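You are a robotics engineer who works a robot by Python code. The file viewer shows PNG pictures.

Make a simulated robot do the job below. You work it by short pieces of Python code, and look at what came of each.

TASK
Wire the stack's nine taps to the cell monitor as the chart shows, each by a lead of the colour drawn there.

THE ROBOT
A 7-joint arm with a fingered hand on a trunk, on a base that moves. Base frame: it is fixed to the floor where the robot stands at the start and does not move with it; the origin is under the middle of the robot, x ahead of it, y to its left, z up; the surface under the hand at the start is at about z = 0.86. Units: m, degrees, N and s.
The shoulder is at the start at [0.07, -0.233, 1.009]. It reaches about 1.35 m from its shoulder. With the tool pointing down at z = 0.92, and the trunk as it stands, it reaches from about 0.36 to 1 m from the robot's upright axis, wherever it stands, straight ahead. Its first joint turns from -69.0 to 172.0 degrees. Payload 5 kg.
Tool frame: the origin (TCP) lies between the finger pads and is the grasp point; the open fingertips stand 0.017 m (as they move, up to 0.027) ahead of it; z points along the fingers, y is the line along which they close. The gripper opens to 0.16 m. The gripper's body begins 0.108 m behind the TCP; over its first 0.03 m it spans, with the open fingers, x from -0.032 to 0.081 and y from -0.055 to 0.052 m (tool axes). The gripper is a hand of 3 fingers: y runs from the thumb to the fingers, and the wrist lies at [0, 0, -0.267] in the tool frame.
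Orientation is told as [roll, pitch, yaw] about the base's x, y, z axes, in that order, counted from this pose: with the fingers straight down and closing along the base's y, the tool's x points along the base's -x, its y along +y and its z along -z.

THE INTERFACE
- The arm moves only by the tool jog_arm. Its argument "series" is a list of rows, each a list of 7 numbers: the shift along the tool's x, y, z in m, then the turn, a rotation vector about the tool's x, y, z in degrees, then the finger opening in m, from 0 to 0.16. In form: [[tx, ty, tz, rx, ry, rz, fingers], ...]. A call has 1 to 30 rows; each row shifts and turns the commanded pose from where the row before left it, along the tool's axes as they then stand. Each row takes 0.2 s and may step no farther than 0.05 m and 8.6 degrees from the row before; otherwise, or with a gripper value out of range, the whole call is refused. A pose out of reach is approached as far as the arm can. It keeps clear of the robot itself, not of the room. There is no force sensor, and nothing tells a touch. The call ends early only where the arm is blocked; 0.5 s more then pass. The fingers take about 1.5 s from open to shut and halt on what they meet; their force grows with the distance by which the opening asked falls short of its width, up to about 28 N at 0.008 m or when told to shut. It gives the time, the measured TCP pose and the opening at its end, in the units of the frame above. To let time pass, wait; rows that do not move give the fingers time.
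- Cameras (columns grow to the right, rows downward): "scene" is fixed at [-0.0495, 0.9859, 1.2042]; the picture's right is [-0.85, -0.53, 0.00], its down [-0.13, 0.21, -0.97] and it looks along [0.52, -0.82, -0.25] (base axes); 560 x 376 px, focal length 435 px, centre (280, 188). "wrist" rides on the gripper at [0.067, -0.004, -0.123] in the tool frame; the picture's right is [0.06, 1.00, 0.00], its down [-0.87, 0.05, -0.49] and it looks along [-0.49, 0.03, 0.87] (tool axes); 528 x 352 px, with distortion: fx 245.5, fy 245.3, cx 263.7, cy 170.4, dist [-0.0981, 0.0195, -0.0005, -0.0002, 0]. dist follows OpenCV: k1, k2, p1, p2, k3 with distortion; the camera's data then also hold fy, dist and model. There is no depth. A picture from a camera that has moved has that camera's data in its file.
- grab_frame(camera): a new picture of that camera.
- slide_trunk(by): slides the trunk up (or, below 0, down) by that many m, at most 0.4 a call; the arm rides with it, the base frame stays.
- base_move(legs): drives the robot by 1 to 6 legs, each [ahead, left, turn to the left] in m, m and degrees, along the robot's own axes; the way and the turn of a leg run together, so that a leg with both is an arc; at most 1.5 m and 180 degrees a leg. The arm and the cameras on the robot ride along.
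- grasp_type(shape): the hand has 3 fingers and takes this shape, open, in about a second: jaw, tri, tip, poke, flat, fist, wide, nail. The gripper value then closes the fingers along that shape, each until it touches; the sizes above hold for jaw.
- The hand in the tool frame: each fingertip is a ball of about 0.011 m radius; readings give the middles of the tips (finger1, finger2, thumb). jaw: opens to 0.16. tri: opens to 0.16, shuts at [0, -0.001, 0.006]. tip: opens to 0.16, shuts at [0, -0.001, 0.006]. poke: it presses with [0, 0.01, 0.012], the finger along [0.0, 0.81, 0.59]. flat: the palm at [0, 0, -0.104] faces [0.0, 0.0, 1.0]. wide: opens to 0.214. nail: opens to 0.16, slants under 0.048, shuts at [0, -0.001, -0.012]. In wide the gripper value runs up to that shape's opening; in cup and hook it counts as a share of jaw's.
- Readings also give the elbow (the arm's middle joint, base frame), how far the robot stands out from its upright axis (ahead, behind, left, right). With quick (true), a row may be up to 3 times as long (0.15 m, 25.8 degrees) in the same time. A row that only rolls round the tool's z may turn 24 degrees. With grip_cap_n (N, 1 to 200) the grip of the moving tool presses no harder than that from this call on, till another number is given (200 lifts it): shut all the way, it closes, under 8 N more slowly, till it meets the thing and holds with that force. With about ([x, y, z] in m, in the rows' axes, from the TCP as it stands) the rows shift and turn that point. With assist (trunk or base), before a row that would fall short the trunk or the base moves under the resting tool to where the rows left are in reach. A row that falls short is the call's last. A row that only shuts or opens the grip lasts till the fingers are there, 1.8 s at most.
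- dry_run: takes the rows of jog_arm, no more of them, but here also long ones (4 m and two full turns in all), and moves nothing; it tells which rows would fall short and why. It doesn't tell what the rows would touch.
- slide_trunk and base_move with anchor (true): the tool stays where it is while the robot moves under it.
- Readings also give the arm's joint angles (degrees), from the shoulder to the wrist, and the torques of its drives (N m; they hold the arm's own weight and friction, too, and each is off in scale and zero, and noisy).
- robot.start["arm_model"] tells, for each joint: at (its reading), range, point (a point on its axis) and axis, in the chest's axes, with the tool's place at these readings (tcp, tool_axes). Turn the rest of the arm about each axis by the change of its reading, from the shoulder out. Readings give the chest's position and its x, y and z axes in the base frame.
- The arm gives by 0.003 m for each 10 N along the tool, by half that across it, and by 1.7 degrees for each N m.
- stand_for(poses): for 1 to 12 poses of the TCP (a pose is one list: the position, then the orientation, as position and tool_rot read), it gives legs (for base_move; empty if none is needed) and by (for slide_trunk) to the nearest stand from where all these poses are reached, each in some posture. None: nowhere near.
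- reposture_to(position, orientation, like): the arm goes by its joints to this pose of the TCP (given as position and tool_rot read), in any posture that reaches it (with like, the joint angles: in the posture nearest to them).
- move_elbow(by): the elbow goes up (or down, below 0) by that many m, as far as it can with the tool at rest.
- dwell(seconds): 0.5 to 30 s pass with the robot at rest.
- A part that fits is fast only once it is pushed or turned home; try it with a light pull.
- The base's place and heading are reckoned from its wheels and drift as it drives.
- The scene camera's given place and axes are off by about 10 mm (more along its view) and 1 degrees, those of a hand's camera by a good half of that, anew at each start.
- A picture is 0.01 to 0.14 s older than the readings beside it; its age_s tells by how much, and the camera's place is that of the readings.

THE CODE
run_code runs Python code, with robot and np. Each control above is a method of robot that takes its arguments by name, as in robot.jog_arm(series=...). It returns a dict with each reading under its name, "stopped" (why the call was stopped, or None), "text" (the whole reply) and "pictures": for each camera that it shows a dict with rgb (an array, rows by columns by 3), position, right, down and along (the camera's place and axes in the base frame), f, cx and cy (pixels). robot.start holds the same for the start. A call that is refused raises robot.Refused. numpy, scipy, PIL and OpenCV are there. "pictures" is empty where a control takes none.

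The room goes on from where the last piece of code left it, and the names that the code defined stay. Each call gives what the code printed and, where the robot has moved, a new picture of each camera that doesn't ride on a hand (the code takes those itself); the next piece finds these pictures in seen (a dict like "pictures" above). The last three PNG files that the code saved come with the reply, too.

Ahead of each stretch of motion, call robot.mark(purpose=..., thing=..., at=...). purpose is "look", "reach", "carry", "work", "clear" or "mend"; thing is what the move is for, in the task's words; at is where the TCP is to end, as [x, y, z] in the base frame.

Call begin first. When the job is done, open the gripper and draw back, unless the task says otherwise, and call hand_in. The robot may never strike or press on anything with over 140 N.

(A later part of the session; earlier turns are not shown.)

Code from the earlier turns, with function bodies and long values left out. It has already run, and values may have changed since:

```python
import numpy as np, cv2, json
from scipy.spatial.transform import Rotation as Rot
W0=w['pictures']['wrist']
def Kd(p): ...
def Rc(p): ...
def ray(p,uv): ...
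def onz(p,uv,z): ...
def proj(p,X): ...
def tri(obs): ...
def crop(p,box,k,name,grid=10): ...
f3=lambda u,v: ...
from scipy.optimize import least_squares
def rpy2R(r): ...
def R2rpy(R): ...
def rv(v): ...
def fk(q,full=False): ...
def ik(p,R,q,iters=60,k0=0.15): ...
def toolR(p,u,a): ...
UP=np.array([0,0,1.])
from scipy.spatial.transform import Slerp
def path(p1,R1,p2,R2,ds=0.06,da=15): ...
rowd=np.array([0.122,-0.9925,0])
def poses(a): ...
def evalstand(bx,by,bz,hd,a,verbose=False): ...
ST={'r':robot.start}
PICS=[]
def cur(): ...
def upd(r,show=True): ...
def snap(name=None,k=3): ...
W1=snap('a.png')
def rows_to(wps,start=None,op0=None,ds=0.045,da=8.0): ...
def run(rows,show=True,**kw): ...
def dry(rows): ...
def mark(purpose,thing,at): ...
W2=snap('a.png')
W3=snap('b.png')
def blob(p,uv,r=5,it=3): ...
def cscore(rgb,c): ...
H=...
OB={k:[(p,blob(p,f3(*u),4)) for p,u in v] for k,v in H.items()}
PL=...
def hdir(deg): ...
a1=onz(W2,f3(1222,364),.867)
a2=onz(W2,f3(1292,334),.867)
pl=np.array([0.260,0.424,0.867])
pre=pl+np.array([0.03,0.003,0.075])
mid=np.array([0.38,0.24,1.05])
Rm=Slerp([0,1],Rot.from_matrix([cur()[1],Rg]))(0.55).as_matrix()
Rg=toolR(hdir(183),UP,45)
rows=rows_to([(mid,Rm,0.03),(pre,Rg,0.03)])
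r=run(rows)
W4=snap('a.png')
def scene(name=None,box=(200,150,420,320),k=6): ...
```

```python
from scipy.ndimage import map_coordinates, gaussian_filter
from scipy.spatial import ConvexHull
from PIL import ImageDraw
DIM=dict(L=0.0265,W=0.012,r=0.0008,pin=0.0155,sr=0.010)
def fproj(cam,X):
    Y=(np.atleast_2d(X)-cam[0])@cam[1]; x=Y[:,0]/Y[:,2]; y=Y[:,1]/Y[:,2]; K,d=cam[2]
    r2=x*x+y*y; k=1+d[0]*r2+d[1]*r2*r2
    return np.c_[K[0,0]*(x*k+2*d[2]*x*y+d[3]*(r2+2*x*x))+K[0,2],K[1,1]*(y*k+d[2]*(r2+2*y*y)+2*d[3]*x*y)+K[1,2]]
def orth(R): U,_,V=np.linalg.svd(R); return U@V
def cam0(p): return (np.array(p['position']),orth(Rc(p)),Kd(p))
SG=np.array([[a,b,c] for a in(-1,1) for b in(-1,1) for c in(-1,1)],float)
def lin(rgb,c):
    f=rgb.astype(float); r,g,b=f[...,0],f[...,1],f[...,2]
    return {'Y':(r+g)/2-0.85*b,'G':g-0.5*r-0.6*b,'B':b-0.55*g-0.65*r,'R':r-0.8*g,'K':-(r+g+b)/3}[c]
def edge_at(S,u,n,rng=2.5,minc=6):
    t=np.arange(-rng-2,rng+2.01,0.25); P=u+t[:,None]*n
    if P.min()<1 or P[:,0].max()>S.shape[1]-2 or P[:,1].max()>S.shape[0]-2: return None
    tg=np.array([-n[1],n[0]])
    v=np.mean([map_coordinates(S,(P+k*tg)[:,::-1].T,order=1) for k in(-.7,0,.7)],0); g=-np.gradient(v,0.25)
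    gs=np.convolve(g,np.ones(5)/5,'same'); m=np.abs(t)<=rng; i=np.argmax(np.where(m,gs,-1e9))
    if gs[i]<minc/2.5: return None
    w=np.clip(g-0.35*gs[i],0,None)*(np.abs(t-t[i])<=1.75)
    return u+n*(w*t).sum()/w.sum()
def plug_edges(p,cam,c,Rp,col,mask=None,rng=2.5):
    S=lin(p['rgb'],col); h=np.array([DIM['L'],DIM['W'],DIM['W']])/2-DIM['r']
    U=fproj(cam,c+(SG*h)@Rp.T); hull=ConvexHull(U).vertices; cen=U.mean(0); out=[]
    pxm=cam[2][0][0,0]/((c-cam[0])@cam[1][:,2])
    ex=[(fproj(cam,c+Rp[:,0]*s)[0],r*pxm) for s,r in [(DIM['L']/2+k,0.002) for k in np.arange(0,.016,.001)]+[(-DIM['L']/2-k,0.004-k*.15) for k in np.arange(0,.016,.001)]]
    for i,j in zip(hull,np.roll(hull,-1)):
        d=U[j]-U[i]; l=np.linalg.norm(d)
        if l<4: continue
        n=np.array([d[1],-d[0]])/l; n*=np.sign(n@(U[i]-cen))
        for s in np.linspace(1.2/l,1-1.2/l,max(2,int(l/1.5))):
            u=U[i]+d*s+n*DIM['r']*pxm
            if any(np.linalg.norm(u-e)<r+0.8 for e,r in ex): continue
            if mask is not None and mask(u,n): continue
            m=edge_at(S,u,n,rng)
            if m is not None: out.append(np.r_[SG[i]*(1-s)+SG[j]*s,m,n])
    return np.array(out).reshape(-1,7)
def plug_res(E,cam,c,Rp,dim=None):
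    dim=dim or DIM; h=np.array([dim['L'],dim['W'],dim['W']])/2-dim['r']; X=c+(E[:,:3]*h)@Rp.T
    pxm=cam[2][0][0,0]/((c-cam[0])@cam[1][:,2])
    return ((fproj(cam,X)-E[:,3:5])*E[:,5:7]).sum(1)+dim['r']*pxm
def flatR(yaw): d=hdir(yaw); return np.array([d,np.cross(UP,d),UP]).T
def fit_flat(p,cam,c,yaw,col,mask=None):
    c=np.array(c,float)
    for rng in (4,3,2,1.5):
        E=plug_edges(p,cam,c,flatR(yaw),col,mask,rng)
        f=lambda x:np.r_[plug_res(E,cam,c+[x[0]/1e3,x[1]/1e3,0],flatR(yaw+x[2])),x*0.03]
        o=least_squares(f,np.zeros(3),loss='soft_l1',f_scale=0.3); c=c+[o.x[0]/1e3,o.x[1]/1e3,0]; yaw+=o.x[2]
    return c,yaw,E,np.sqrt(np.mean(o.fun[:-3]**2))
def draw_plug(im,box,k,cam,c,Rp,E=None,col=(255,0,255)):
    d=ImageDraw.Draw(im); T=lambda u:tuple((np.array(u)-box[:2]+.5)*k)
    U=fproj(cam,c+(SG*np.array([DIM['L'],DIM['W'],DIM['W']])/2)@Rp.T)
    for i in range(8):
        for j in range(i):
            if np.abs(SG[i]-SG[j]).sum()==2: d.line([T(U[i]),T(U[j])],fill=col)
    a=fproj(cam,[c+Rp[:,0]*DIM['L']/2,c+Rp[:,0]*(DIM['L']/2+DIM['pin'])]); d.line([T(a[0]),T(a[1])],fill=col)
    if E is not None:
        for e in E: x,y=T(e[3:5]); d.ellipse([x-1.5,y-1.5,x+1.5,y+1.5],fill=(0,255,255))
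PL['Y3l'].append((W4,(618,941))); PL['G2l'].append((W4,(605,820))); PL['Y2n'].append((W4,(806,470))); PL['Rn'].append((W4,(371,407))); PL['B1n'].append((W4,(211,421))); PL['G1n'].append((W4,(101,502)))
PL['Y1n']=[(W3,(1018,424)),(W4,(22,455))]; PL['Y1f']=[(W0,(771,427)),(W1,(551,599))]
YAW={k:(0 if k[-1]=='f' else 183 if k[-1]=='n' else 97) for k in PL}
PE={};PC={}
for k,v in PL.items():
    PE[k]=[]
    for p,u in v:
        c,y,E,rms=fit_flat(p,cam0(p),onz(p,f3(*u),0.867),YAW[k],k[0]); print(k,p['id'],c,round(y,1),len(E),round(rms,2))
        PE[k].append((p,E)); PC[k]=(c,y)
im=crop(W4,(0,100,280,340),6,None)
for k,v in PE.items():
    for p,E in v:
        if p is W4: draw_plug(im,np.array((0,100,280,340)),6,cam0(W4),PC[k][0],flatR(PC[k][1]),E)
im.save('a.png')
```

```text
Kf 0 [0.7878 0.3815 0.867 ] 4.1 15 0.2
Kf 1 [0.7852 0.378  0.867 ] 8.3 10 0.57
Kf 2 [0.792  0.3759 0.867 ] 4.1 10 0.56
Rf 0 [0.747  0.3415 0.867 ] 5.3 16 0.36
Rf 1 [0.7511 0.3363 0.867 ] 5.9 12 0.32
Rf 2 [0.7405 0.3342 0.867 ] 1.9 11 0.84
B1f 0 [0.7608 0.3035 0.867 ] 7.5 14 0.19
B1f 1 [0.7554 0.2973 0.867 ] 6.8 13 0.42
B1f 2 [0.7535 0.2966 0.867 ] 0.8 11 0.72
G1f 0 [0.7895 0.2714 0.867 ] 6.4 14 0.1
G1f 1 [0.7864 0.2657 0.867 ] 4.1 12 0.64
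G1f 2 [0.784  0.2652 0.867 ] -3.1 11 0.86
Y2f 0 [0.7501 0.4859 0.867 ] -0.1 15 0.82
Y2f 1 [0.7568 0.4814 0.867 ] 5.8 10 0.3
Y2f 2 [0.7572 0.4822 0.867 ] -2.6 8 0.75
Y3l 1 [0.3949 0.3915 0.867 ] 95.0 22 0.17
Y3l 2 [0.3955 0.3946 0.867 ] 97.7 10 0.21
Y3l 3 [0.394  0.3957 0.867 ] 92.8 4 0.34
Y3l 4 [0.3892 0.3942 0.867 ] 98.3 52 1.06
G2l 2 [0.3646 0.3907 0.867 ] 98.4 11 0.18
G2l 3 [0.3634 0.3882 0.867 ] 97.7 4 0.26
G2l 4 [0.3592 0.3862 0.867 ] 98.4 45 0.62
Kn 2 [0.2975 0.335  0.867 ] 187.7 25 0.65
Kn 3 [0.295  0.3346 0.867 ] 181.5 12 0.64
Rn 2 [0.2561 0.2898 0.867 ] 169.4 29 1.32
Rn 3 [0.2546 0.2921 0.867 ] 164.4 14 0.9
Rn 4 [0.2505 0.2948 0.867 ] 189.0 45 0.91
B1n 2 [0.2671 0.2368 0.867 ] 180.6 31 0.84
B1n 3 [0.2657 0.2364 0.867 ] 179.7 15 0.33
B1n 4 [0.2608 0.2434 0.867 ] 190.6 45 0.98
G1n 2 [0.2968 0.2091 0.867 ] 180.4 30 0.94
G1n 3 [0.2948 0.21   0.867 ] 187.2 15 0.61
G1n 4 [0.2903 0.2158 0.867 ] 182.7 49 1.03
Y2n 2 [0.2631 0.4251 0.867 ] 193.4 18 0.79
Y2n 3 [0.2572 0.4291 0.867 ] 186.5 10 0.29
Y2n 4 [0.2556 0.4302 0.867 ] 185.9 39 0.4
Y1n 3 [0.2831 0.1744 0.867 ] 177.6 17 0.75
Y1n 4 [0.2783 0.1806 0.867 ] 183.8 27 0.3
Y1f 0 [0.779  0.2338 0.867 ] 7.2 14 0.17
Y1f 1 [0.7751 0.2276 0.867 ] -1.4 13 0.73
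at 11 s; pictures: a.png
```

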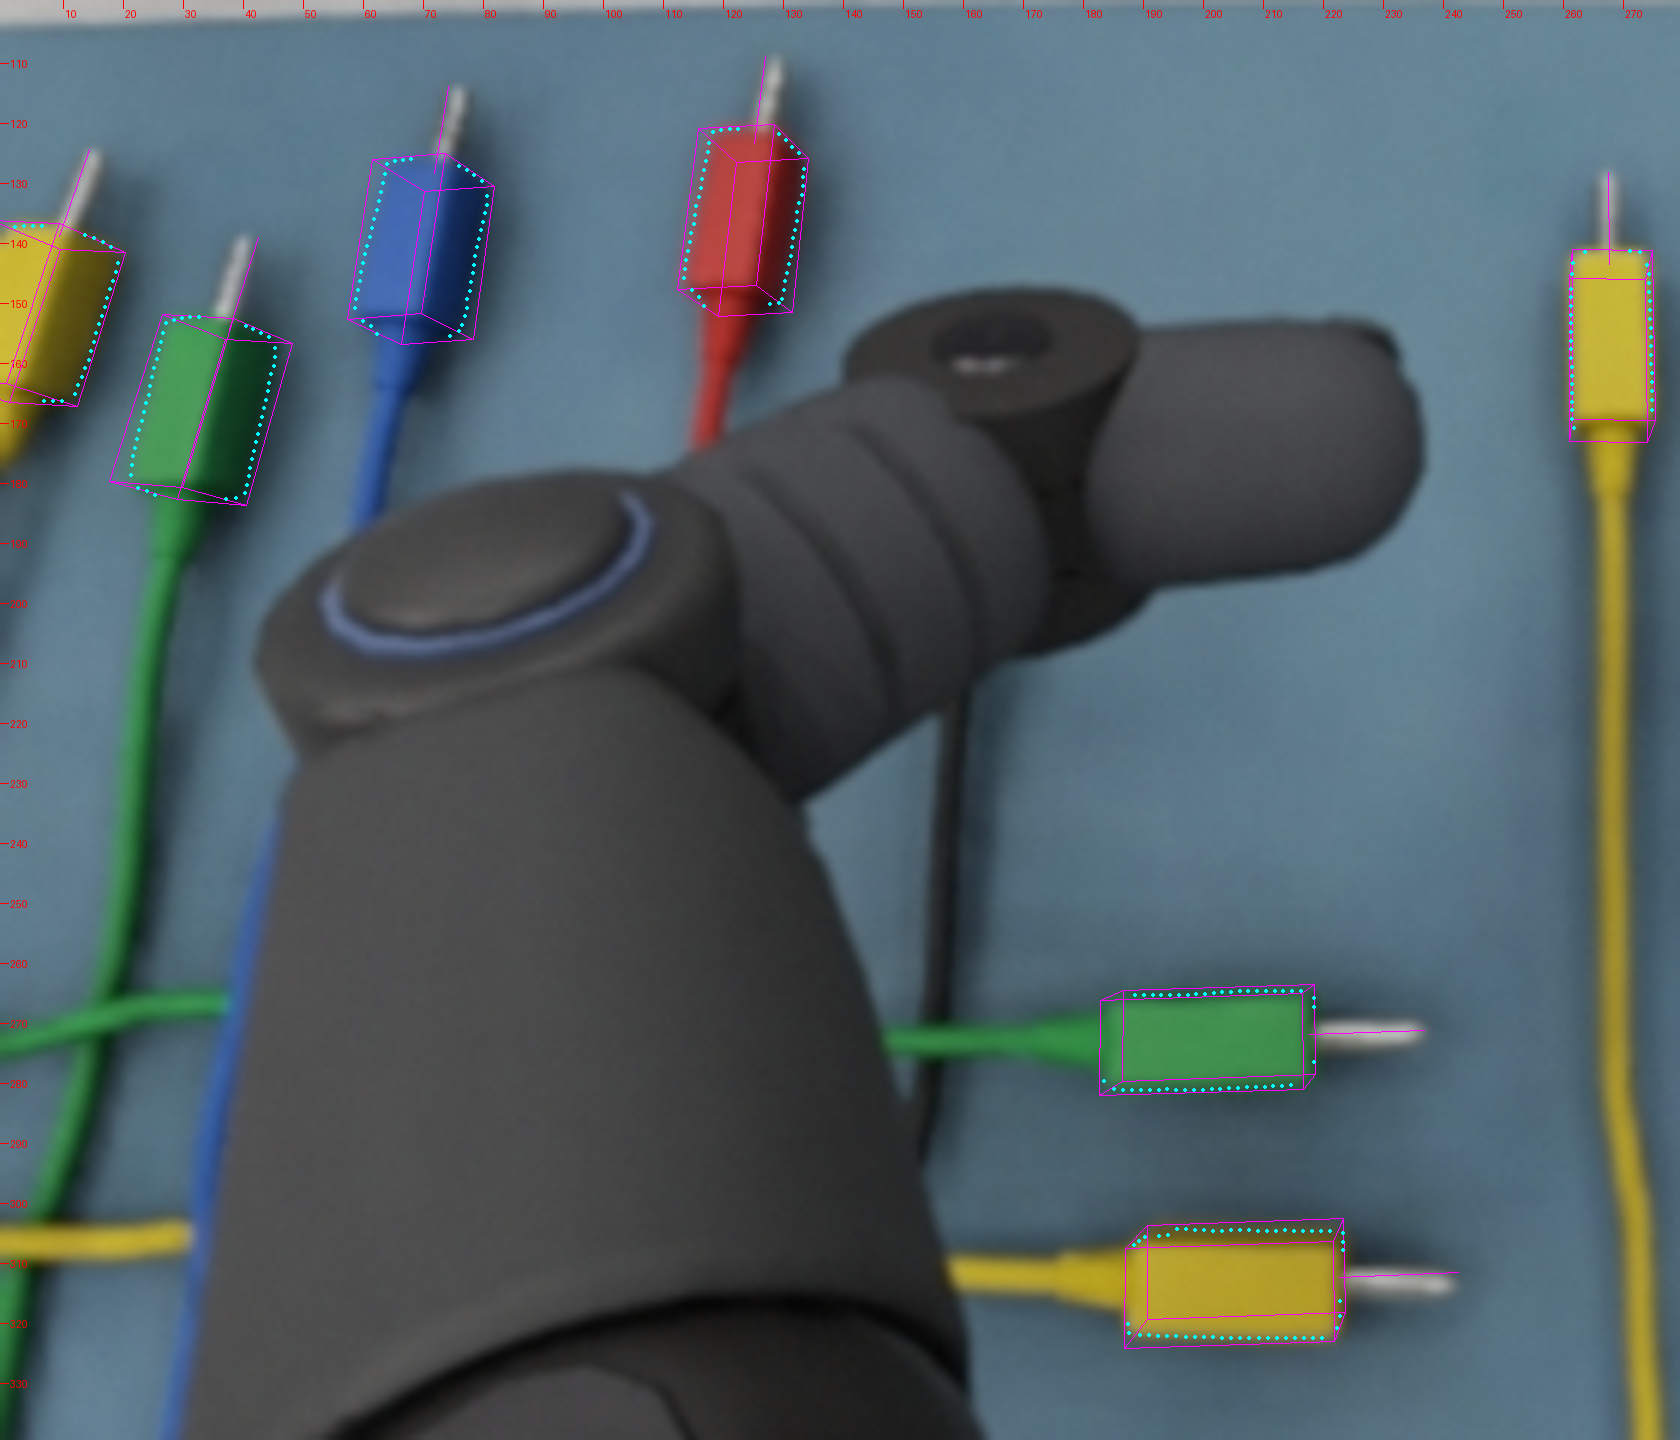

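```python
# nominal mount from the data
def mount_of(p): t,R=p['tcp']; return R.T@(p['position']-t), R.T@orth(Rc(p))
for p in PICS: print(mount_of(p)[0],Rot.from_matrix(mount_of(p)[1]).as_rotvec(degrees=True))
MT0=np.mean([mount_of(p)[0] for p in PICS],0); MR0=orth(np.mean([mount_of(p)[1] for p in PICS],0))
def tool_of(p):  # finer tool pose from the picture's data
    R=orth(Rc(p))@MR0.T; return np.array(p['position'])-R@MT0,R
MNT=np.zeros(6)
def camx(p,m=None,dp=None):
    m=MNT if m is None else m; t,R=tool_of(p)
    if dp is None: dp=p.get('dp')
    if dp is not None: t=t+dp[:3]/1e3; R=rv(np.radians(dp[3:]))@R
    return (t+R@(MT0+m[:3]/1e3), R@MR0@rv(np.radians(m[3:])), Kd(p))
PTS={k:OB[k] for k in H}
for k,v in {'b1':[(W0,(1504,55)),(W1,(1160,297))],'b2':[(W0,(1425,214)),(W1,(1109,427))],'b3':[(W0,(1400,343)),(W1,(1112,526))],'b4':[(W0,(1564,54)),(W1,(1216,296))]}.items(): PTS[k]=[(p,blob(p,f3(*u),3)) for p,u in v]
TIPO={'Y3l':[(W4,(242.3,313.5))],'G2l':[(W4,(237.0,271.7))],'Y2n':[(W4,(267.5,127.8))],'Rn':[(W4,(128.7,108.6)),(W2,(434.2,45.2))],'B1n':[(W4,(76.0,113.4)),(W2,(427.6,14.6))],'G1n':[(W4,(40.3,138.4)),(W2,(405.8,4.4))],'Y1n':[(W4,(15.3,124.2))],'Kn':[(W2,(410.2,80.3))]}
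def BA1():
    names=list(PE); pn=list(PTS); n=len(PICS)
    x0=np.r_[MNT,np.zeros(6*n),867,26,11,0.8,15.5,np.ravel([np.r_[PC[k][0][:2]*1e3,PC[k][1]] for k in names]),np.ravel([tri(PTS[k])[0]*1e3 for k in pn])]
    def un(x):
        i=6+6*n; return x[:6],x[6:i].reshape(n,6),x[i],dict(L=x[i+1]/1e3,W=x[i+2]/1e3,r=x[i+3]/1e3,pin=x[i+4]/1e3,sr=.01),x[i+5:i+5+3*len(names)].reshape(-1,3),x[i+5+3*len(names):].reshape(-1,3)
    def f(x):
        m,dp,z,dim,pl,pt=un(x); C=[camx(p,m,dp[p['id']]) for p in PICS]; r=[m/np.array([4,4,4,.6,.6,.6]),[(dim['r']-.001)/.0005]]
        for i in range(n): r.append(dp[i]/(np.array([5,5,.7,.08,.08,.4]) if i==0 else np.array([.7,.7,.7,.08,.08,.08])))
        for k,q in zip(names,pl):
            c=np.r_[q[:2],z]/1e3; Rp=flatR(q[2])
            for p,E in PE[k]: r.append(plug_res(E,C[p['id']],c,Rp,dim)/0.6)
            for p,u in TIPO.get(k,[]): r.append((fproj(C[p['id']],c+Rp[:,0]*(dim['L']/2+dim['pin']))[0]-u)/0.35)
        for k,X in zip(pn,pt):
            for p,u in PTS[k]: r.append((fproj(C[p['id']],X/1e3)[0]-u)/0.25)
        return np.concatenate(r)
    o=least_squares(f,x0,loss='soft_l1'); sd=np.sqrt(np.diag(np.linalg.inv(o.jac.T@o.jac)))
    m,dp,z,dim,pl,pt=un(o.x); print('mount',m,sd[:6]); print(dp.round(2)); print('z',z,sd[6+6*n:11+6*n],dim,np.sqrt(np.mean(o.fun**2)))
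    return m,dp,z,dim,dict(zip(names,pl)),dict(zip(pn,pt))
for it in range(2):
    m,dp,z,dim,plq,ptq=BA1(); MNT=m; DIM.update(dim)
    for p in PICS: p['dp']=dp[p['id']]
    for k in PE:
        PC[k]=(np.r_[plq[k][:2],z]/1e3,plq[k][2]); PE[k]=[(p,plug_edges(p,camx(p),PC[k][0],flatR(PC[k][1]),k[0],None,1.5)) for p,E in PE[k]]
for k in PC: print(k,PC[k])
print(ptq)
```

```text
[ 0.067  -0.0024 -0.1234] [-23.6103 -22.2587  84.4447]
[ 0.0677 -0.0042 -0.1225] [-23.4123 -22.1233  84.46  ]
[ 0.0664 -0.004  -0.1229] [-23.6104 -22.1921  84.3812]
[ 0.0656 -0.0047 -0.1216] [-23.6619 -22.157   84.3626]
[ 0.0663 -0.0033 -0.1218] [-23.5901 -22.1083  84.508 ]
mount [-0.8731  3.1913 -4.8273  0.2143 -0.2364  0.4246] [1.0695 1.4021 1.5002 0.1235 0.1231 0.1237]
[[ 0.11 -7.53 -0.43  0.03  0.   -0.19]
 [-0.03  0.25 -0.34  0.    0.03 -0.  ]
 [-0.63 -0.1   0.45  0.01 -0.04  0.  ]
 [ 0.57 -0.02  0.47 -0.03 -0.03  0.03]
 [ 0.05 -0.04 -0.1  -0.03 -0.04 -0.04]]
z 866.3532535401041 [1.6349 0.1956 0.1198 0.2133 0.1801] {'L': np.float64(0.026779555646757443), 'W': np.float64(0.011305422326967312), 'r': np.float64(0.0014240429181851732), 'pin': np.float64(0.01597778544886804), 'sr': 0.01} 0.6022174046316554
mount [-1.0743  2.8948 -4.5561  0.2668 -0.2054  0.4423] [1.1791 1.541  1.516  0.1335 0.1428 0.1325]
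[[ 0.66 -8.57 -1.67 -0.01 -0.   -0.35]
 [-0.05 -0.08 -0.13 -0.01  0.01  0.03]
 [-0.52 -0.2   0.56  0.    0.02 -0.02]
 [ 0.48  0.03  0.49 -0.01 -0.01  0.03]
 [ 0.05  0.37 -0.07 -0.02 -0.03 -0.03]]
z 865.9562467405078 [1.7055 0.25   0.1353 0.2369 0.1928] {'L': np.float64(0.027027057220670413), 'W': np.float64(0.011367376201820099), 'r': np.float64(0.0015426111206688412), 'pin': np.float64(0.015930489648288585), 'sr': 0.01} 0.5829857869055037
Kf (array([0.5974, 0.3637, 0.866 ]), np.float64(2.840639782320704))
Rf (array([0.9531, 0.353 , 0.866 ]), np.float64(4.7010868392818415))
B1f (array([0.9791, 0.3211, 0.866 ]), np.float64(6.070292200444659))
G1f (array([1.0277, 0.2858, 0.866 ]), np.float64(5.31896863458532))
Y2f (array([0.9711, 0.5014, 0.866 ]), np.float64(5.95210068944107))
Y3l (array([0.3932, 0.3952, 0.866 ]), np.float64(95.39937284363326))
G2l (array([0.3627, 0.3875, 0.866 ]), np.float64(97.73076143676522))
Kn (array([0.2917, 0.3405, 0.866 ]), np.float64(183.42144292479395))
Rn (array([0.2505, 0.2946, 0.866 ]), np.float64(185.45083083140662))
B1n (array([0.2606, 0.2416, 0.866 ]), np.float64(186.3660792736908))
G1n (array([0.2907, 0.2132, 0.866 ]), np.float64(186.65081422428756))
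Y2n (array([0.257, 0.433, 0.866]), np.float64(185.98233626443812))
Y1n (array([0.2782, 0.1786, 0.866 ]), np.float64(184.56506112212253))
Y1f (array([0.9804, 0.2471, 0.866 ]), np.float64(5.701506051945753))
{'t1': array([557.1551,  83.1927, 969.8578]), 't2': array([561.0565,  47.4938, 969.8454]), 't3': array([564.9647,  11.8464, 969.8865]), 't4': array([568.9099, -23.8891, 969.9384]), 't5': array([572.8272, -59.6741, 969.9292]), 'b1': array([522.4924, 628.729 , 876.5428]), 'b2': array([610.0301, 617.8807, 876.3394]), 'b3': array([692.8869, 647.4175, 864.1591]), 'b4': array([518.7162, 665.257 , 875.9902])}
at 11 s; pictures: none, as the robot has not moved
```

```python
ZT=0.8603
GA=dict(a=25.,phi=26.)
def graspB(a=None,phi=None):
    """columns: pin dir p, side s, up u expressed in the tool frame"""
    a=np.radians(GA['a'] if a is None else a); f=np.radians(GA['phi'] if phi is None else phi)
    m=np.array([np.cos(f),np.sin(f),0]); z=np.array([0,0,1.])
    p=np.sin(a)*m+np.cos(a)*z; u=np.cos(a)*m-np.sin(a)*z
    return np.array([p,np.cross(u,p),u]).T
def gR(pdir,u,a=None,phi=None):
    pdir=np.array(pdir,float);u=np.array(u,float)
    return np.array([pdir,np.cross(u,pdir),u]).T@graspB(a,phi).T
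TB=np.array([0,-0.0147,0.005]); FB=np.array([-0.015,0.0137,0.006])
PINCH=TB+(FB-TB)*(0.011+0.0057)/0.0321
print(graspB(),PINCH,(FB-TB)@graspB())
def grasp_pose(c,yaw,back=0.0085,h=0.0104,a=None):
    R=gR(hdir(yaw),UP,a); x=np.r_[c[:2],ZT+h]-hdir(yaw)*back
    return x-R@PINCH,R
pg,Rg=grasp_pose(*PC['Y2n']); print(pg,R2rpy(Rg))
Ri=gR(-UP,rowd); print(R2rpy(Ri))
dry(rows_to([(pg+[0,0,.04],Rg,.013),(pg,Rg,.013),(pg+[0,0,.05],Rg,0),([0.345,0.05,1.0],Ri,0),([0.345,0.05,.93],Ri,0)],ds=.1,da=15))
```

```text
[[ 0.3798  0.4384  0.8146]
 [ 0.1853 -0.8988  0.3973]
 [ 0.9063  0.     -0.4226]] [-0.0078  0.0001  0.0055] [ 0.0005 -0.0321 -0.0014]
[0.2679 0.4306 0.8794] [43.2313 54.5463 55.0735]
[-11.553  -22.3242 125.2948]
15 every row is in reach
fingertips at the last pose, as now bent (base frame): [[0.331, 0.021, 0.931], [0.315, 0.044, 0.942], [0.367, 0.058, 0.947]]
at 11 s; pictures: scene
```

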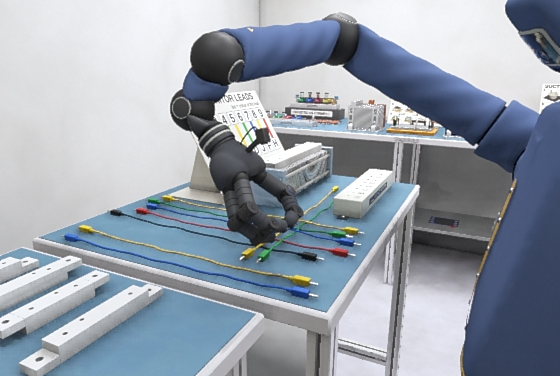

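```python
mark('reach','yellow lead, near plug',pg)
upd(robot.grasp_type(shape='jaw')); ST['op']=0.16
r=run(rows_to([(pg+[0,0,.045],Rg,.013)],da=5)); print(pg+[0,0,.045],R2rpy(Rg)); print(r['text'])
W5=snap('a.png'); S2=scene('b.png',(160,150,380,320))
```

```text
t 12.0 stop None p [0.2885, 0.4251, 0.9443] rot [0.3, 45.1, 3.6] op 0.1512 q [118.4, -3.0, -97.4, 93.5, -69.6, 72.3, 101.7]
t 14.7 stop None p [0.2696, 0.4315, 0.924] rot [42.7, 54.7, 54.3] op 0.019 q [113.6, -5.6, -104.4, 90.3, -58.3, 88.0, 79.4]
[0.2679 0.4306 0.9244] [43.2313 54.5463 55.0735]
time: 14.7
position: [0.2696, 0.4315, 0.924]
tool_rot: [42.7, 54.7, 54.3]
opening: 0.019
shape: jaw
fingertips: [[0.0158, 0.0155, 0.0058], [-0.0153, 0.0148, 0.0058], [-0.0004, -0.0232, 0.0046]]
joint angles: [113.6, -5.6, -104.4, 90.3, -58.3, 88.0, 79.4]
joint torques: [45.36, 13.97, 22.83, -7.03, 0.55, 1.84, -0.07]
elbow: [0.4325, 0.0187, 1.2224]
joints allow a turn about the tool's z of: [120.0, -360.0]
trunk travel left (down, up): [-0.399, 0.541]
robot x, y, heading: [-0.1484, 0.1646, -0.1]
stands out: [0.716, 0.28, 0.35, 0.309]
chest position: [-0.1458, 0.1613, 1.0086]
chest axes: [[1.0, -0.004, -0.0046], [0.004, 1.0, 0.0005], [0.0046, -0.0005, 1.0]]
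at 15 s; pictures: scene, a.png, b.png
```

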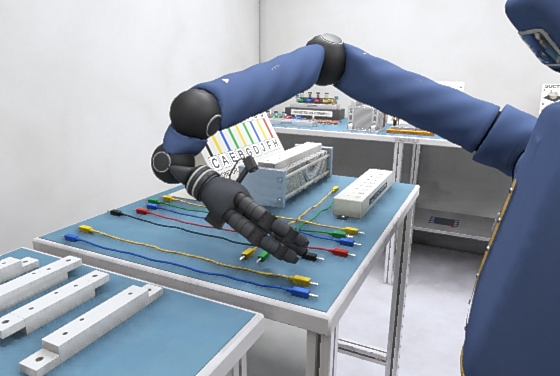

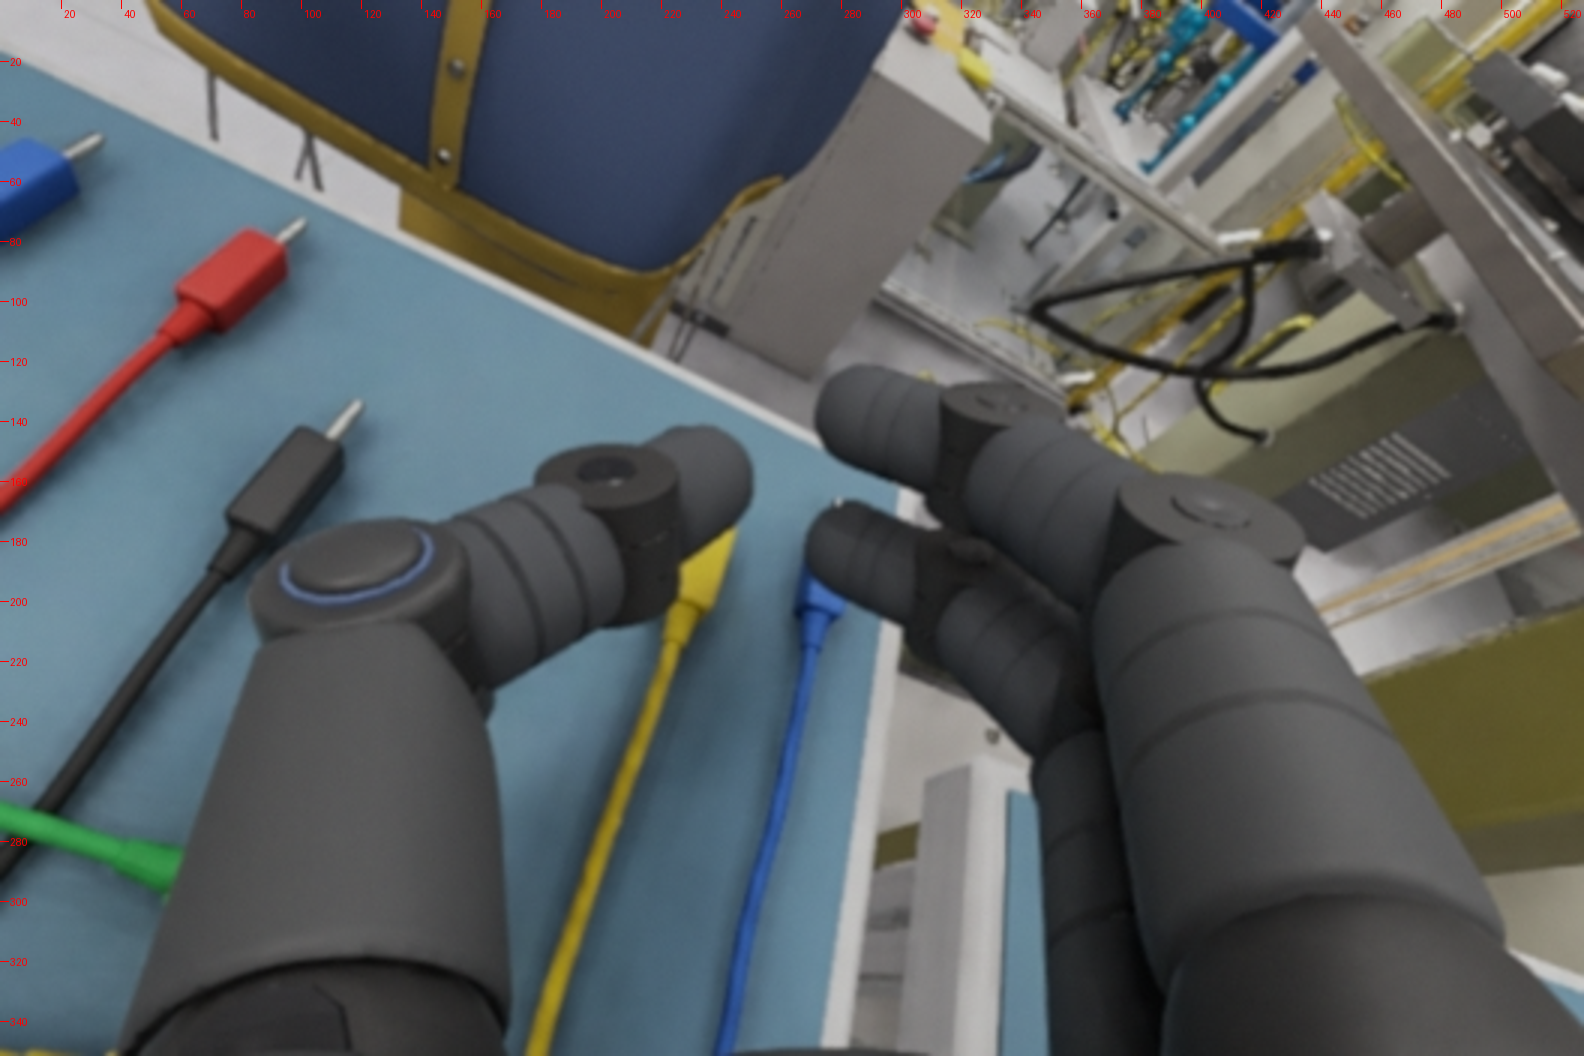

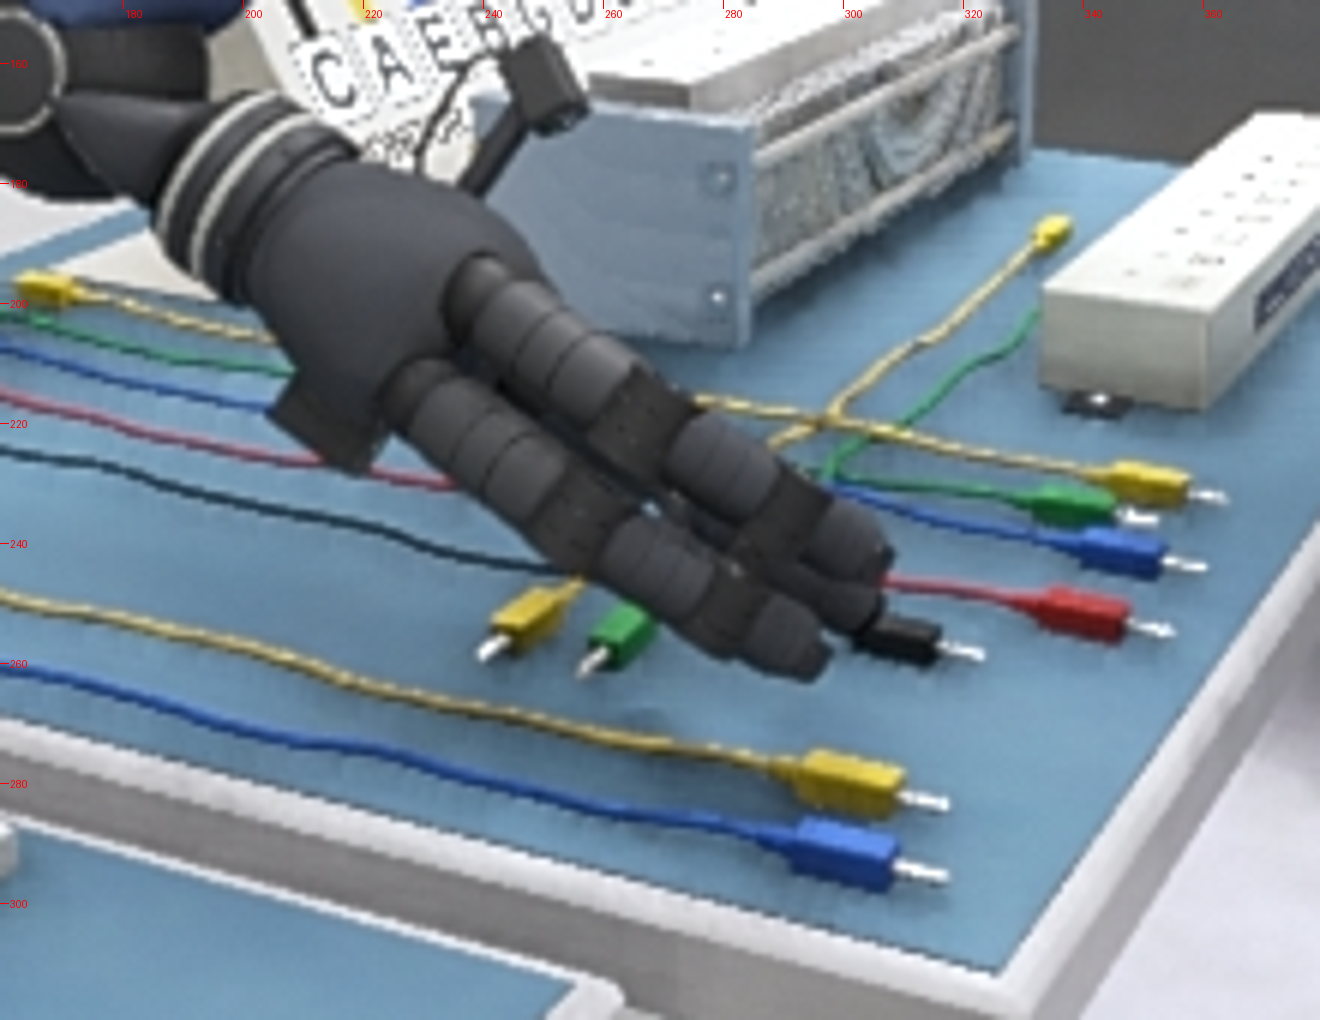

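```python
W5b=snap(); 
print(np.abs(W5b['rgb'].astype(float)-W5['rgb']).mean(), W5b['position'],W5['position'])
def camT(m=None):
    m=MNT if m is None else m
    return (MT0+m[:3]/1e3,MR0@rv(np.radians(m[3:])),Kd(W5))
def rayc(cam,uv):
    K,d=cam[2]; n=cv2.undistortPointsIter(np.array(uv,float).reshape(-1,1,2),K,d,None,None,(3,50,1e-9)).reshape(-1,2)
    v=np.c_[n,np.ones(len(n))]@cam[1].T; return v/np.linalg.norm(v,axis=1,keepdims=True)
def onplane(cam,uv,n,d):
    v=rayc(cam,uv); n=np.array(n,float); return (cam[0]+v*((d-cam[0]@n)/(v@n))[:,None]).squeeze()
cT=camT(); print(cT[0])
print(fproj(cT,W5['tips']),fproj(cT,W4['tips']))
for w_ in (0.011,0.013,0.015):
    print(w_,'DIP',onplane(cT,[f3(606,473),f3(535,478),f3(678,478)],[1,0,0],w_).ravel(),'PIP',onplane(cT,[f3(358,583),f3(250,600),f3(468,575)],[1,0,0],w_).ravel())
box=(160,100,350,240); im=crop(W5b,box,8,None); d=ImageDraw.Draw(im)
for t,r_ in zip(W5['tips'],(.0097,.0097,.011)):
    u=fproj(cT,t)[0]; rr=r_*245.5/((np.array(t)-cT[0])@cT[1][:,2])*8; x,y=(u-box[:2]+.5)*8; d.ellipse([x-rr,y-rr,x+rr,y+rr],outline=(255,0,0))
draw_plug(im,np.array(box),8,camx(W5b),PC['Y2n'][0],flatR(PC['Y2n'][1]))
B=graspB(); draw_plug(im,np.array(box),8,cT,PINCH+B[:,0]*.0085-B[:,2]*.0047,B,col=(0,255,0))
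im.save('a.png')
```

```text
2.277856691919192 [0.3578 0.4093 1.0292] [0.3578 0.4093 1.0292]
[ 0.0655 -0.0008 -0.127 ]
[[287.3822 134.5796]
 [281.4478 180.6378]
 [220.407  157.6363]] [[308.854  149.2154]
 [300.8543 196.8968]
 [207.5313 170.6695]]
0.011 DIP [ 0.011  -0.0285 -0.0187  0.011  -0.0394 -0.0217  0.011  -0.0166 -0.0194] PIP [ 0.011  -0.0529 -0.0527  0.011  -0.0645 -0.0575  0.011  -0.0397 -0.0497]
0.013 DIP [ 0.013  -0.0275 -0.0227  0.013  -0.038  -0.0255  0.013  -0.016  -0.0233] PIP [ 0.013  -0.051  -0.0554  0.013  -0.0621 -0.0601  0.013  -0.0383 -0.0525]
0.015 DIP [ 0.015  -0.0265 -0.0267  0.015  -0.0366 -0.0294  0.015  -0.0154 -0.0273] PIP [ 0.015  -0.0491 -0.0582  0.015  -0.0598 -0.0626  0.015  -0.0369 -0.0553]
at 15 s; pictures: a.png
```

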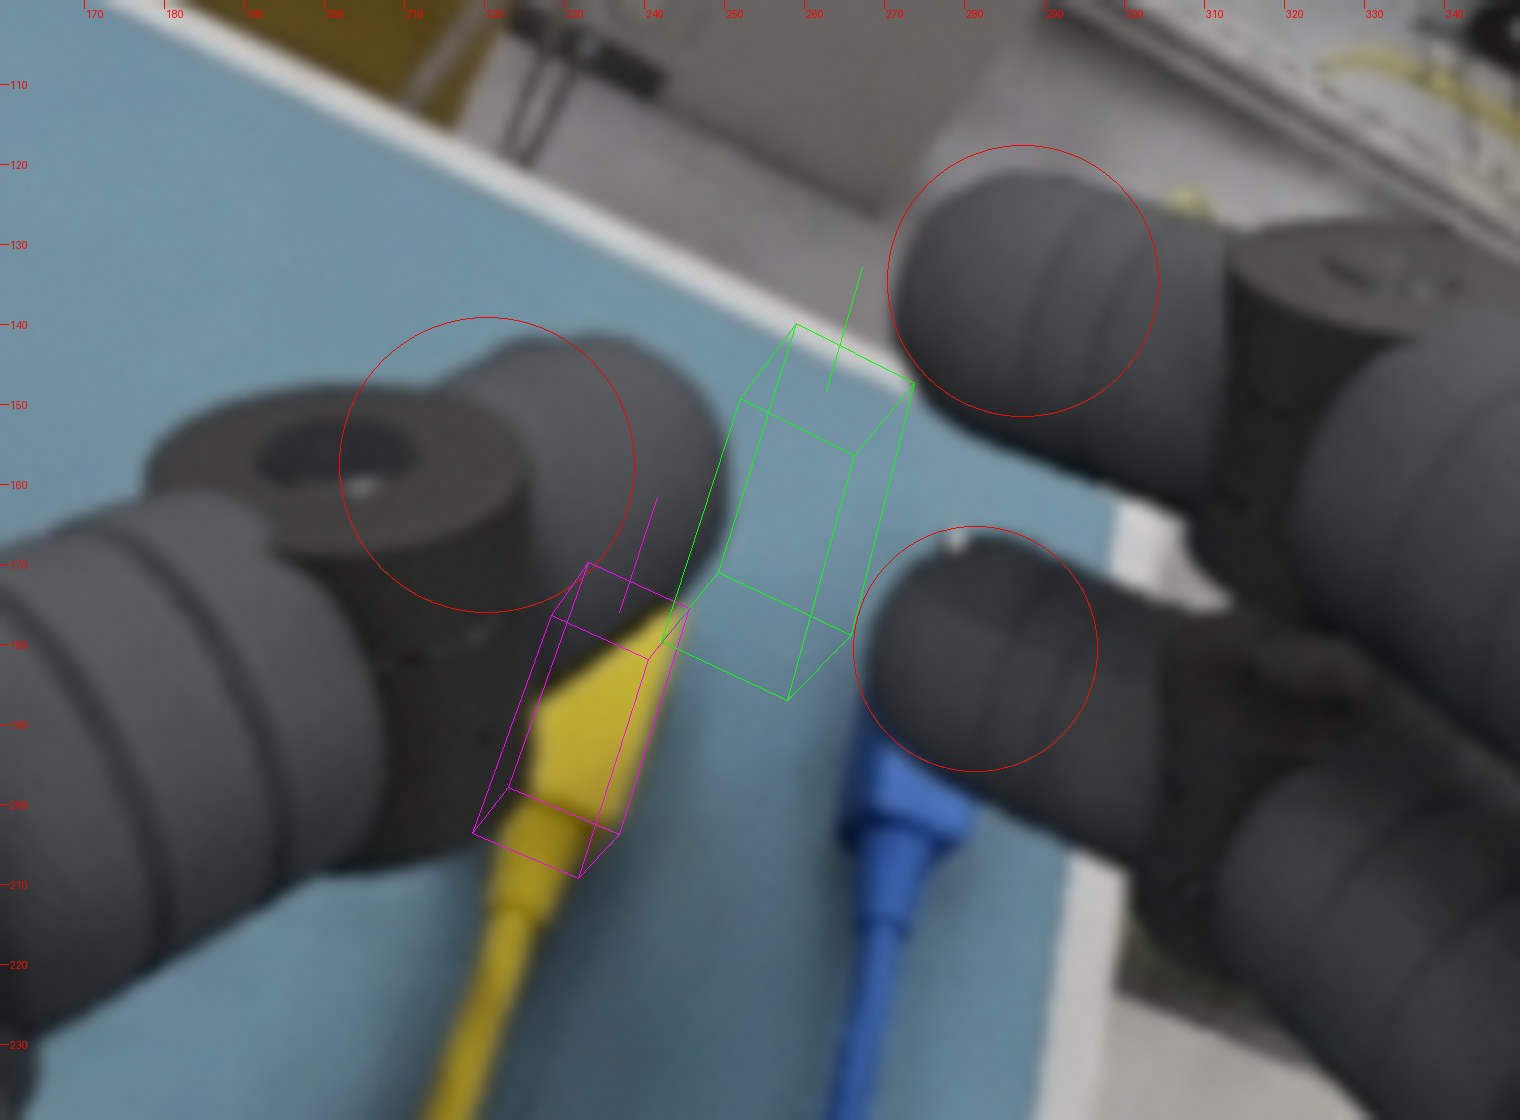

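```python
PICS.pop(); 
def darkmask(p,thr=75):
    f=p['rgb'].astype(float); D=(f.max(2)<thr+25)&((f.max(2)-f.min(2))<14)
    def m(u,n):
        for k in (2.5,4):
            x,y=np.round(u+k*n).astype(int)
            if 0<=y<352 and 0<=x<528 and D[y,x]: return True
        return False
    return m
for k in PC:
    if k[-1]=='f':
        X=onz(W1,f3(*dict((p['id'],u) for p,u in PL[k])[1]),.866); PC[k]=(X,5.)
        PE[k]=[(p,plug_edges(p,camx(p),PC[k][0],flatR(5.),k[0],None,2.5)) for p,E in PE[k]]
        PTS['c'+k]=[(p,np.array(f3(*u))) for p,u in PL[k]] if False else None; PTS.pop('c'+k)
PEfar={k:PE.pop(k) for k in list(PE) if k[-1]=='f'}
for k in ('Rn','Kn','Y2n'):
    c,y,E,rms=fit_flat(W5,camx(W5),*PC[k],k[0],darkmask(W5) if k!='Kn' else None); print(k,c,y,PC[k],len(E),rms); PE[k].append((W5,E))
TIPO['Rn'].append((W5,f3(308,218))); TIPO['Kn'].append((W5,f3(363,400))); TIPO['B1n'].append((W5,f3(106,135)))
m,dp,z,dim,plq,ptq=BA1(); MNT=m; DIM.update(dim)
for p in PICS: p['dp']=dp[p['id']]
for k in PE: PC[k]=(np.r_[plq[k][:2],z]/1e3,plq[k][2])
print(PC['Y2n'],ptq['t1'])
```

```text
Rn [0.2494 0.2936 0.866 ] 183.75573817296834 (array([0.2505, 0.2946, 0.866 ]), np.float64(185.45083083140662)) 48 0.4298860159832916
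Kn [0.2913 0.3415 0.866 ] 183.4343823444744 (array([0.2917, 0.3405, 0.866 ]), np.float64(183.42144292479395)) 56 0.4329025021522231
Y2n [0.2551 0.4328 0.866 ] 185.70210012658418 (array([0.257, 0.433, 0.866]), np.float64(185.98233626443812)) 20 0.06901704572045604
mount [-1.1815  0.5679 -4.8828  0.2675  0.0156  0.3168] [1.0403 1.2597 1.0733 0.1367 0.1323 0.1613]
[[ 0.46 -6.26 -0.29  0.01 -0.   -0.15]
 [ 0.1   0.14  0.03 -0.01 -0.01 -0.  ]
 [-0.73  0.3   0.15 -0.01  0.02 -0.02]
 [ 0.46 -0.13  0.25 -0.04 -0.05  0.03]
 [-0.13  0.06  0.02  0.   -0.03 -0.02]
 [ 0.14 -0.28 -0.16 -0.01 -0.01  0.  ]]
z 865.7940504821686 [1.2981 0.2129 0.1244 0.2063 0.1634] {'L': np.float64(0.026970678328542462), 'W': np.float64(0.011326079008291898), 'r': np.float64(0.0012223590653753567), 'pin': np.float64(0.01606888246836453), 'sr': 0.01} 0.6064889876399259
(array([0.257 , 0.4312, 0.8658]), np.float64(185.78285827739347)) [558.161   83.0923 970.2692]
at 15 s; pictures: none, as the robot has not moved
```

```python
ZT=0.8601
TB=np.array([0,-0.0150,0.005]); FB=np.array([-0.015,0.0133,0.006]); PINCH=TB+(FB-TB)*(0.011+0.0057)/0.032
pg,Rg=grasp_pose(*PC['Y2n'],back=0.008)
def now(p=None):
    p=p or PICS[-1]; t,R=tool_of(p); return t,R
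r=run(rows_to([(pg+[0,0,.008],Rg,.014,0.02)],start=now(W5))); print(pg+[0,0,.008],R2rpy(Rg)); print(r['fingertips'],r['joint torques'])
W6=snap(); print(tool_of(W6)[0],R2rpy(tool_of(W6)[1]))
def overlay(p,name,box=(190,100,330,240),k=9,plugs=(),tplugs=(),pts=(),tips=True):
    im=crop(p,box,k,None); d=ImageDraw.Draw(im); cT=camT(); box=np.array(box)
    if tips:
      for t,r_ in zip(p['tips'],(.0095,.0095,.011)):
        u=fproj(cT,t)[0]; rr=r_*245.5/((np.array(t)-cT[0])@cT[1][:,2])*k; x,y=(u-box[:2]+.5)*k; d.ellipse([x-rr,y-rr,x+rr,y+rr],outline=(255,0,0))
    for pl in plugs: draw_plug(im,box,k,camx(p),*pl)
    for pl in tplugs: draw_plug(im,box,k,cT,*pl,col=(0,255,0))
    for u in pts: x,y=(np.array(u)-box[:2]+.5)*k; d.line([x-6,y,x+6,y],fill=(255,0,0)); d.line([x,y-6,x,y+6],fill=(255,0,0))
    im.save(name)
c,y,E,rms=fit_flat(W6,camx(W6),*PC['Y2n'],'Y',darkmask(W6)); print(c,y,len(E),rms)
overlay(W6,'a.png',plugs=[(c,flatR(y),E)]); S=scene('b.png',(200,190,360,320),8)
```

```text
t 15.7 stop None p [0.2665, 0.4271, 0.888] rot [43.9, 54.7, 55.5] op 0.0147 q [111.2, -5.6, -105.9, 91.2, -57.7, 85.7, 78.2]
[0.2672 0.429  0.8873] [43.2313 54.5463 54.8741]
[[0.0149, 0.0171, 0.006], [-0.015, 0.0173, 0.0059], [0.0004, -0.0187, 0.0057]] [45.68, 13.65, 23.23, -5.86, 0.51, 1.82, 0.03]
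[0.267  0.4266 0.8877] [43.9574 54.6177 55.6766]
[0.2574 0.4302 0.8658] 186.0894732237889 27 0.32631210062888855
at 16 s; pictures: scene, a.png, b.png
```

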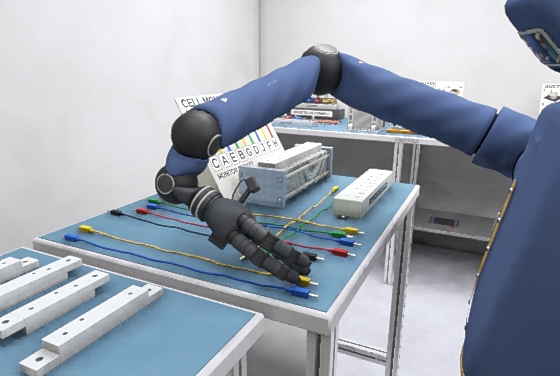

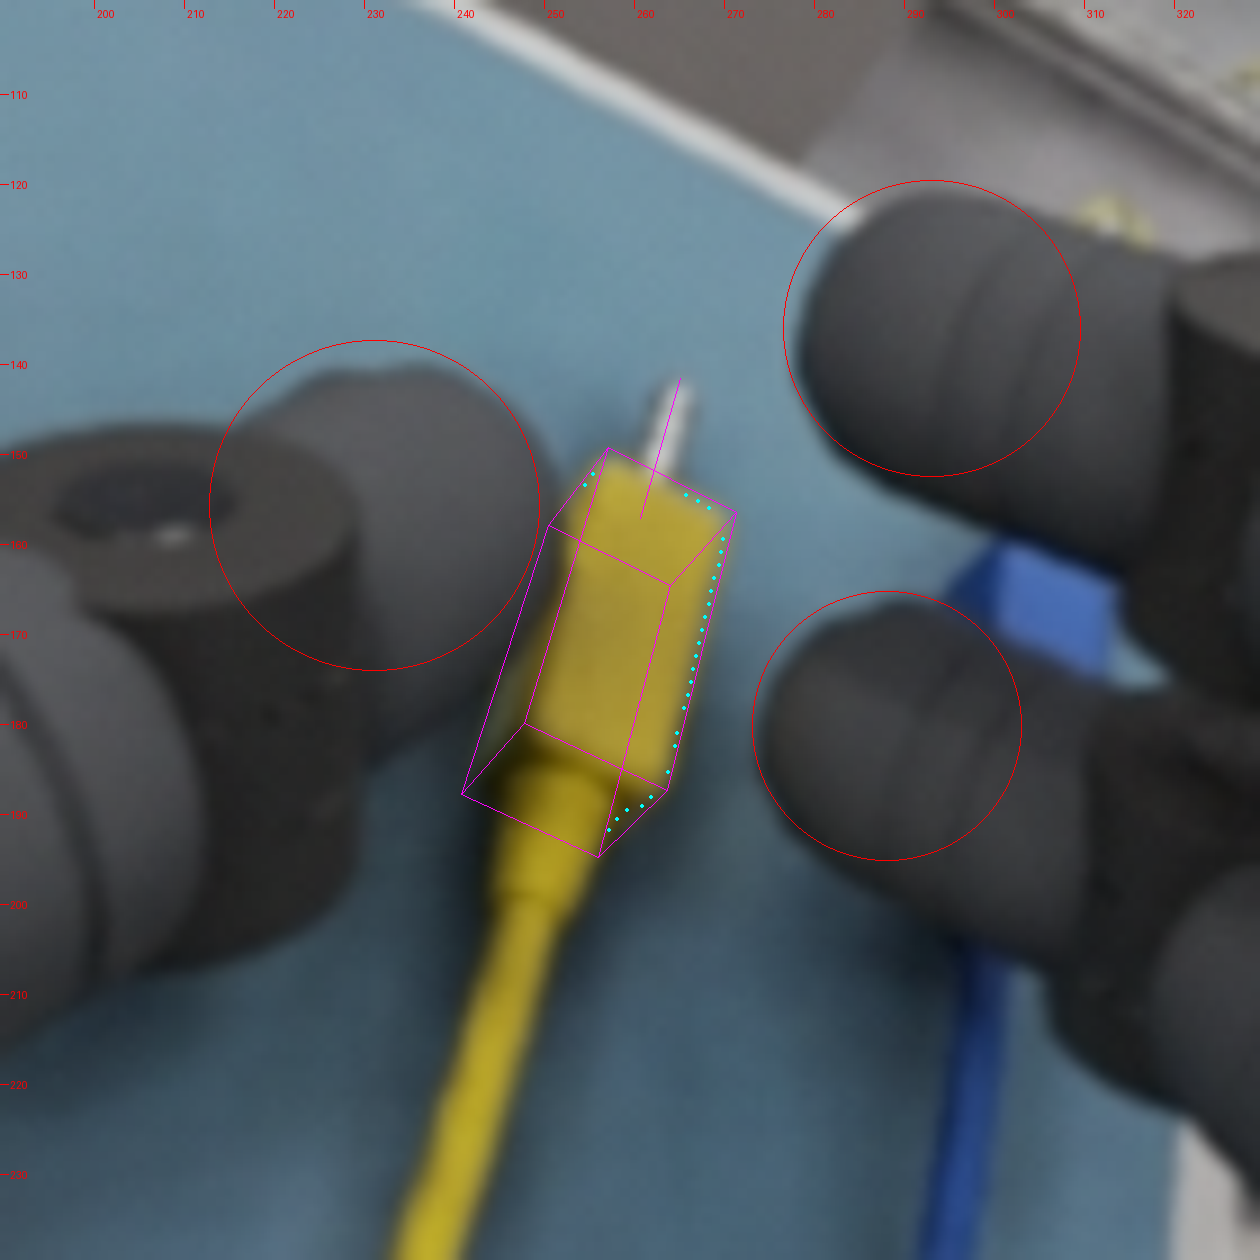

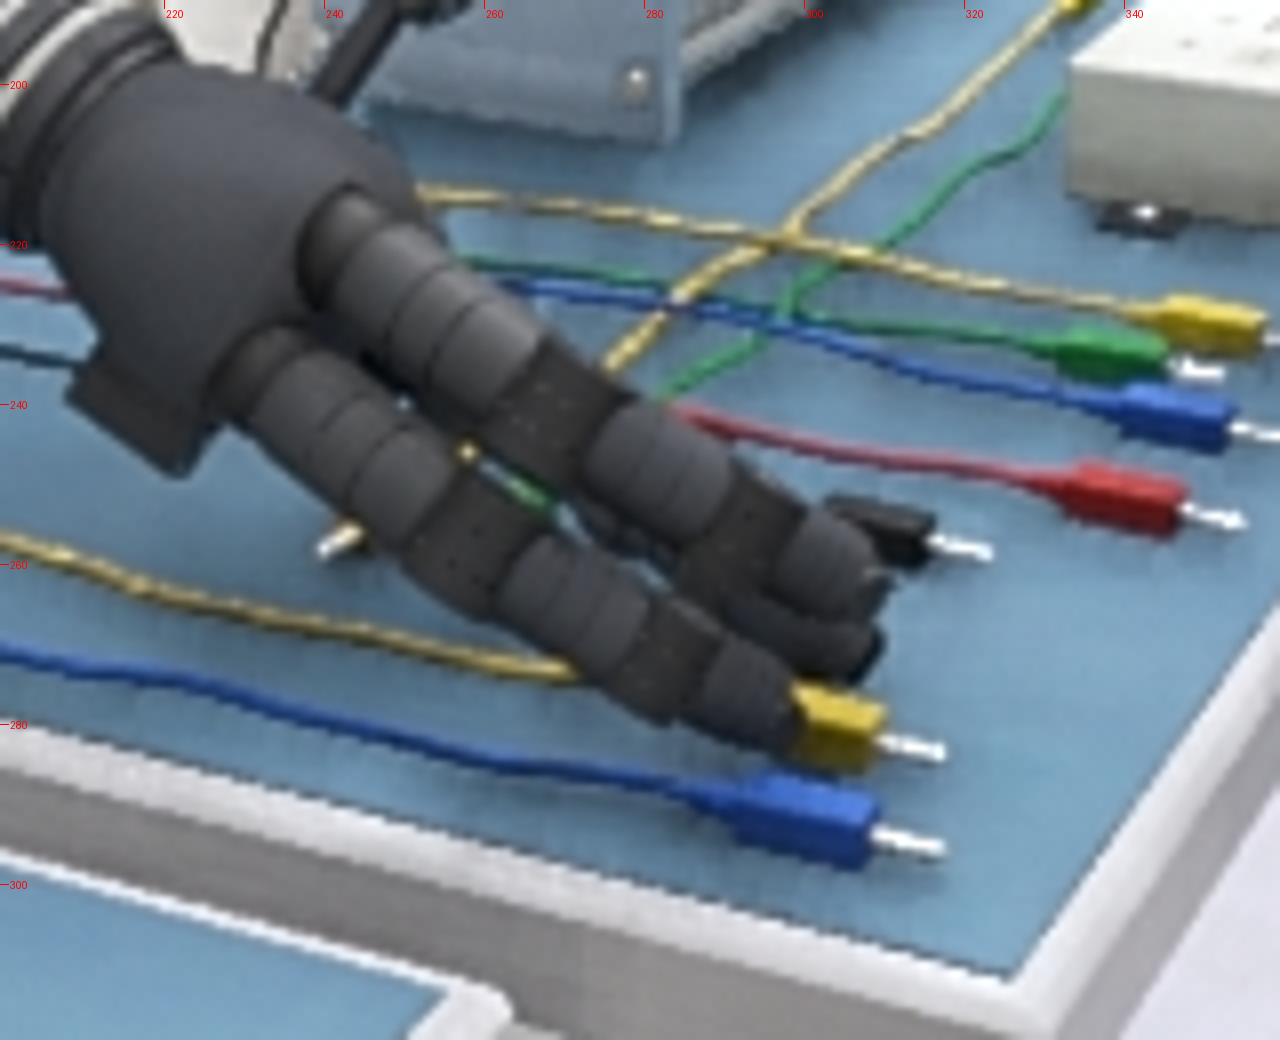

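```python
c,y=np.array([0.2574,0.4300,0.8658]),186.0
p1,Rg=grasp_pose(c,y,back=0.008,h=0.0112); p2,_=grasp_pose(c,y,back=0.008,h=0.0095)
rows=rows_to([(p1,Rg,.014,0.005),(p1,Rg,.014),(p2,Rg,0.0),(p2,Rg,0.0),(p2,Rg,0.0)],start=now(W6))
r=run(rows); print(p2,R2rpy(Rg)); print(r['fingertips'],r['joint torques'])
W7=snap(); print(tool_of(W7)[0],R2rpy(tool_of(W7)[1]))
overlay(W7,'a.png',plugs=[(c,flatR(y))]); S=scene('b.png',(240,230,340,310),12)
```

```text
t 17.4 stop None p [0.2672, 0.4286, 0.8802] rot [43.4, 54.5, 55.2] op 0.0016 q [111.1, -6.0, -106.6, 90.9, -57.4, 85.4, 77.8]
[0.2677 0.4278 0.8784] [43.2313 54.5463 55.0912]
[[0.0145, 0.0028, 0.0026], [-0.0157, 0.0149, 0.0053], [0.0001, -0.0099, 0.004]] [41.98, 9.23, 17.96, -5.11, 0.61, -1.69, 0.1]
[0.268  0.429  0.8791] [43.5812 54.571  55.3327]
at 17 s; pictures: scene, a.png, b.png
```

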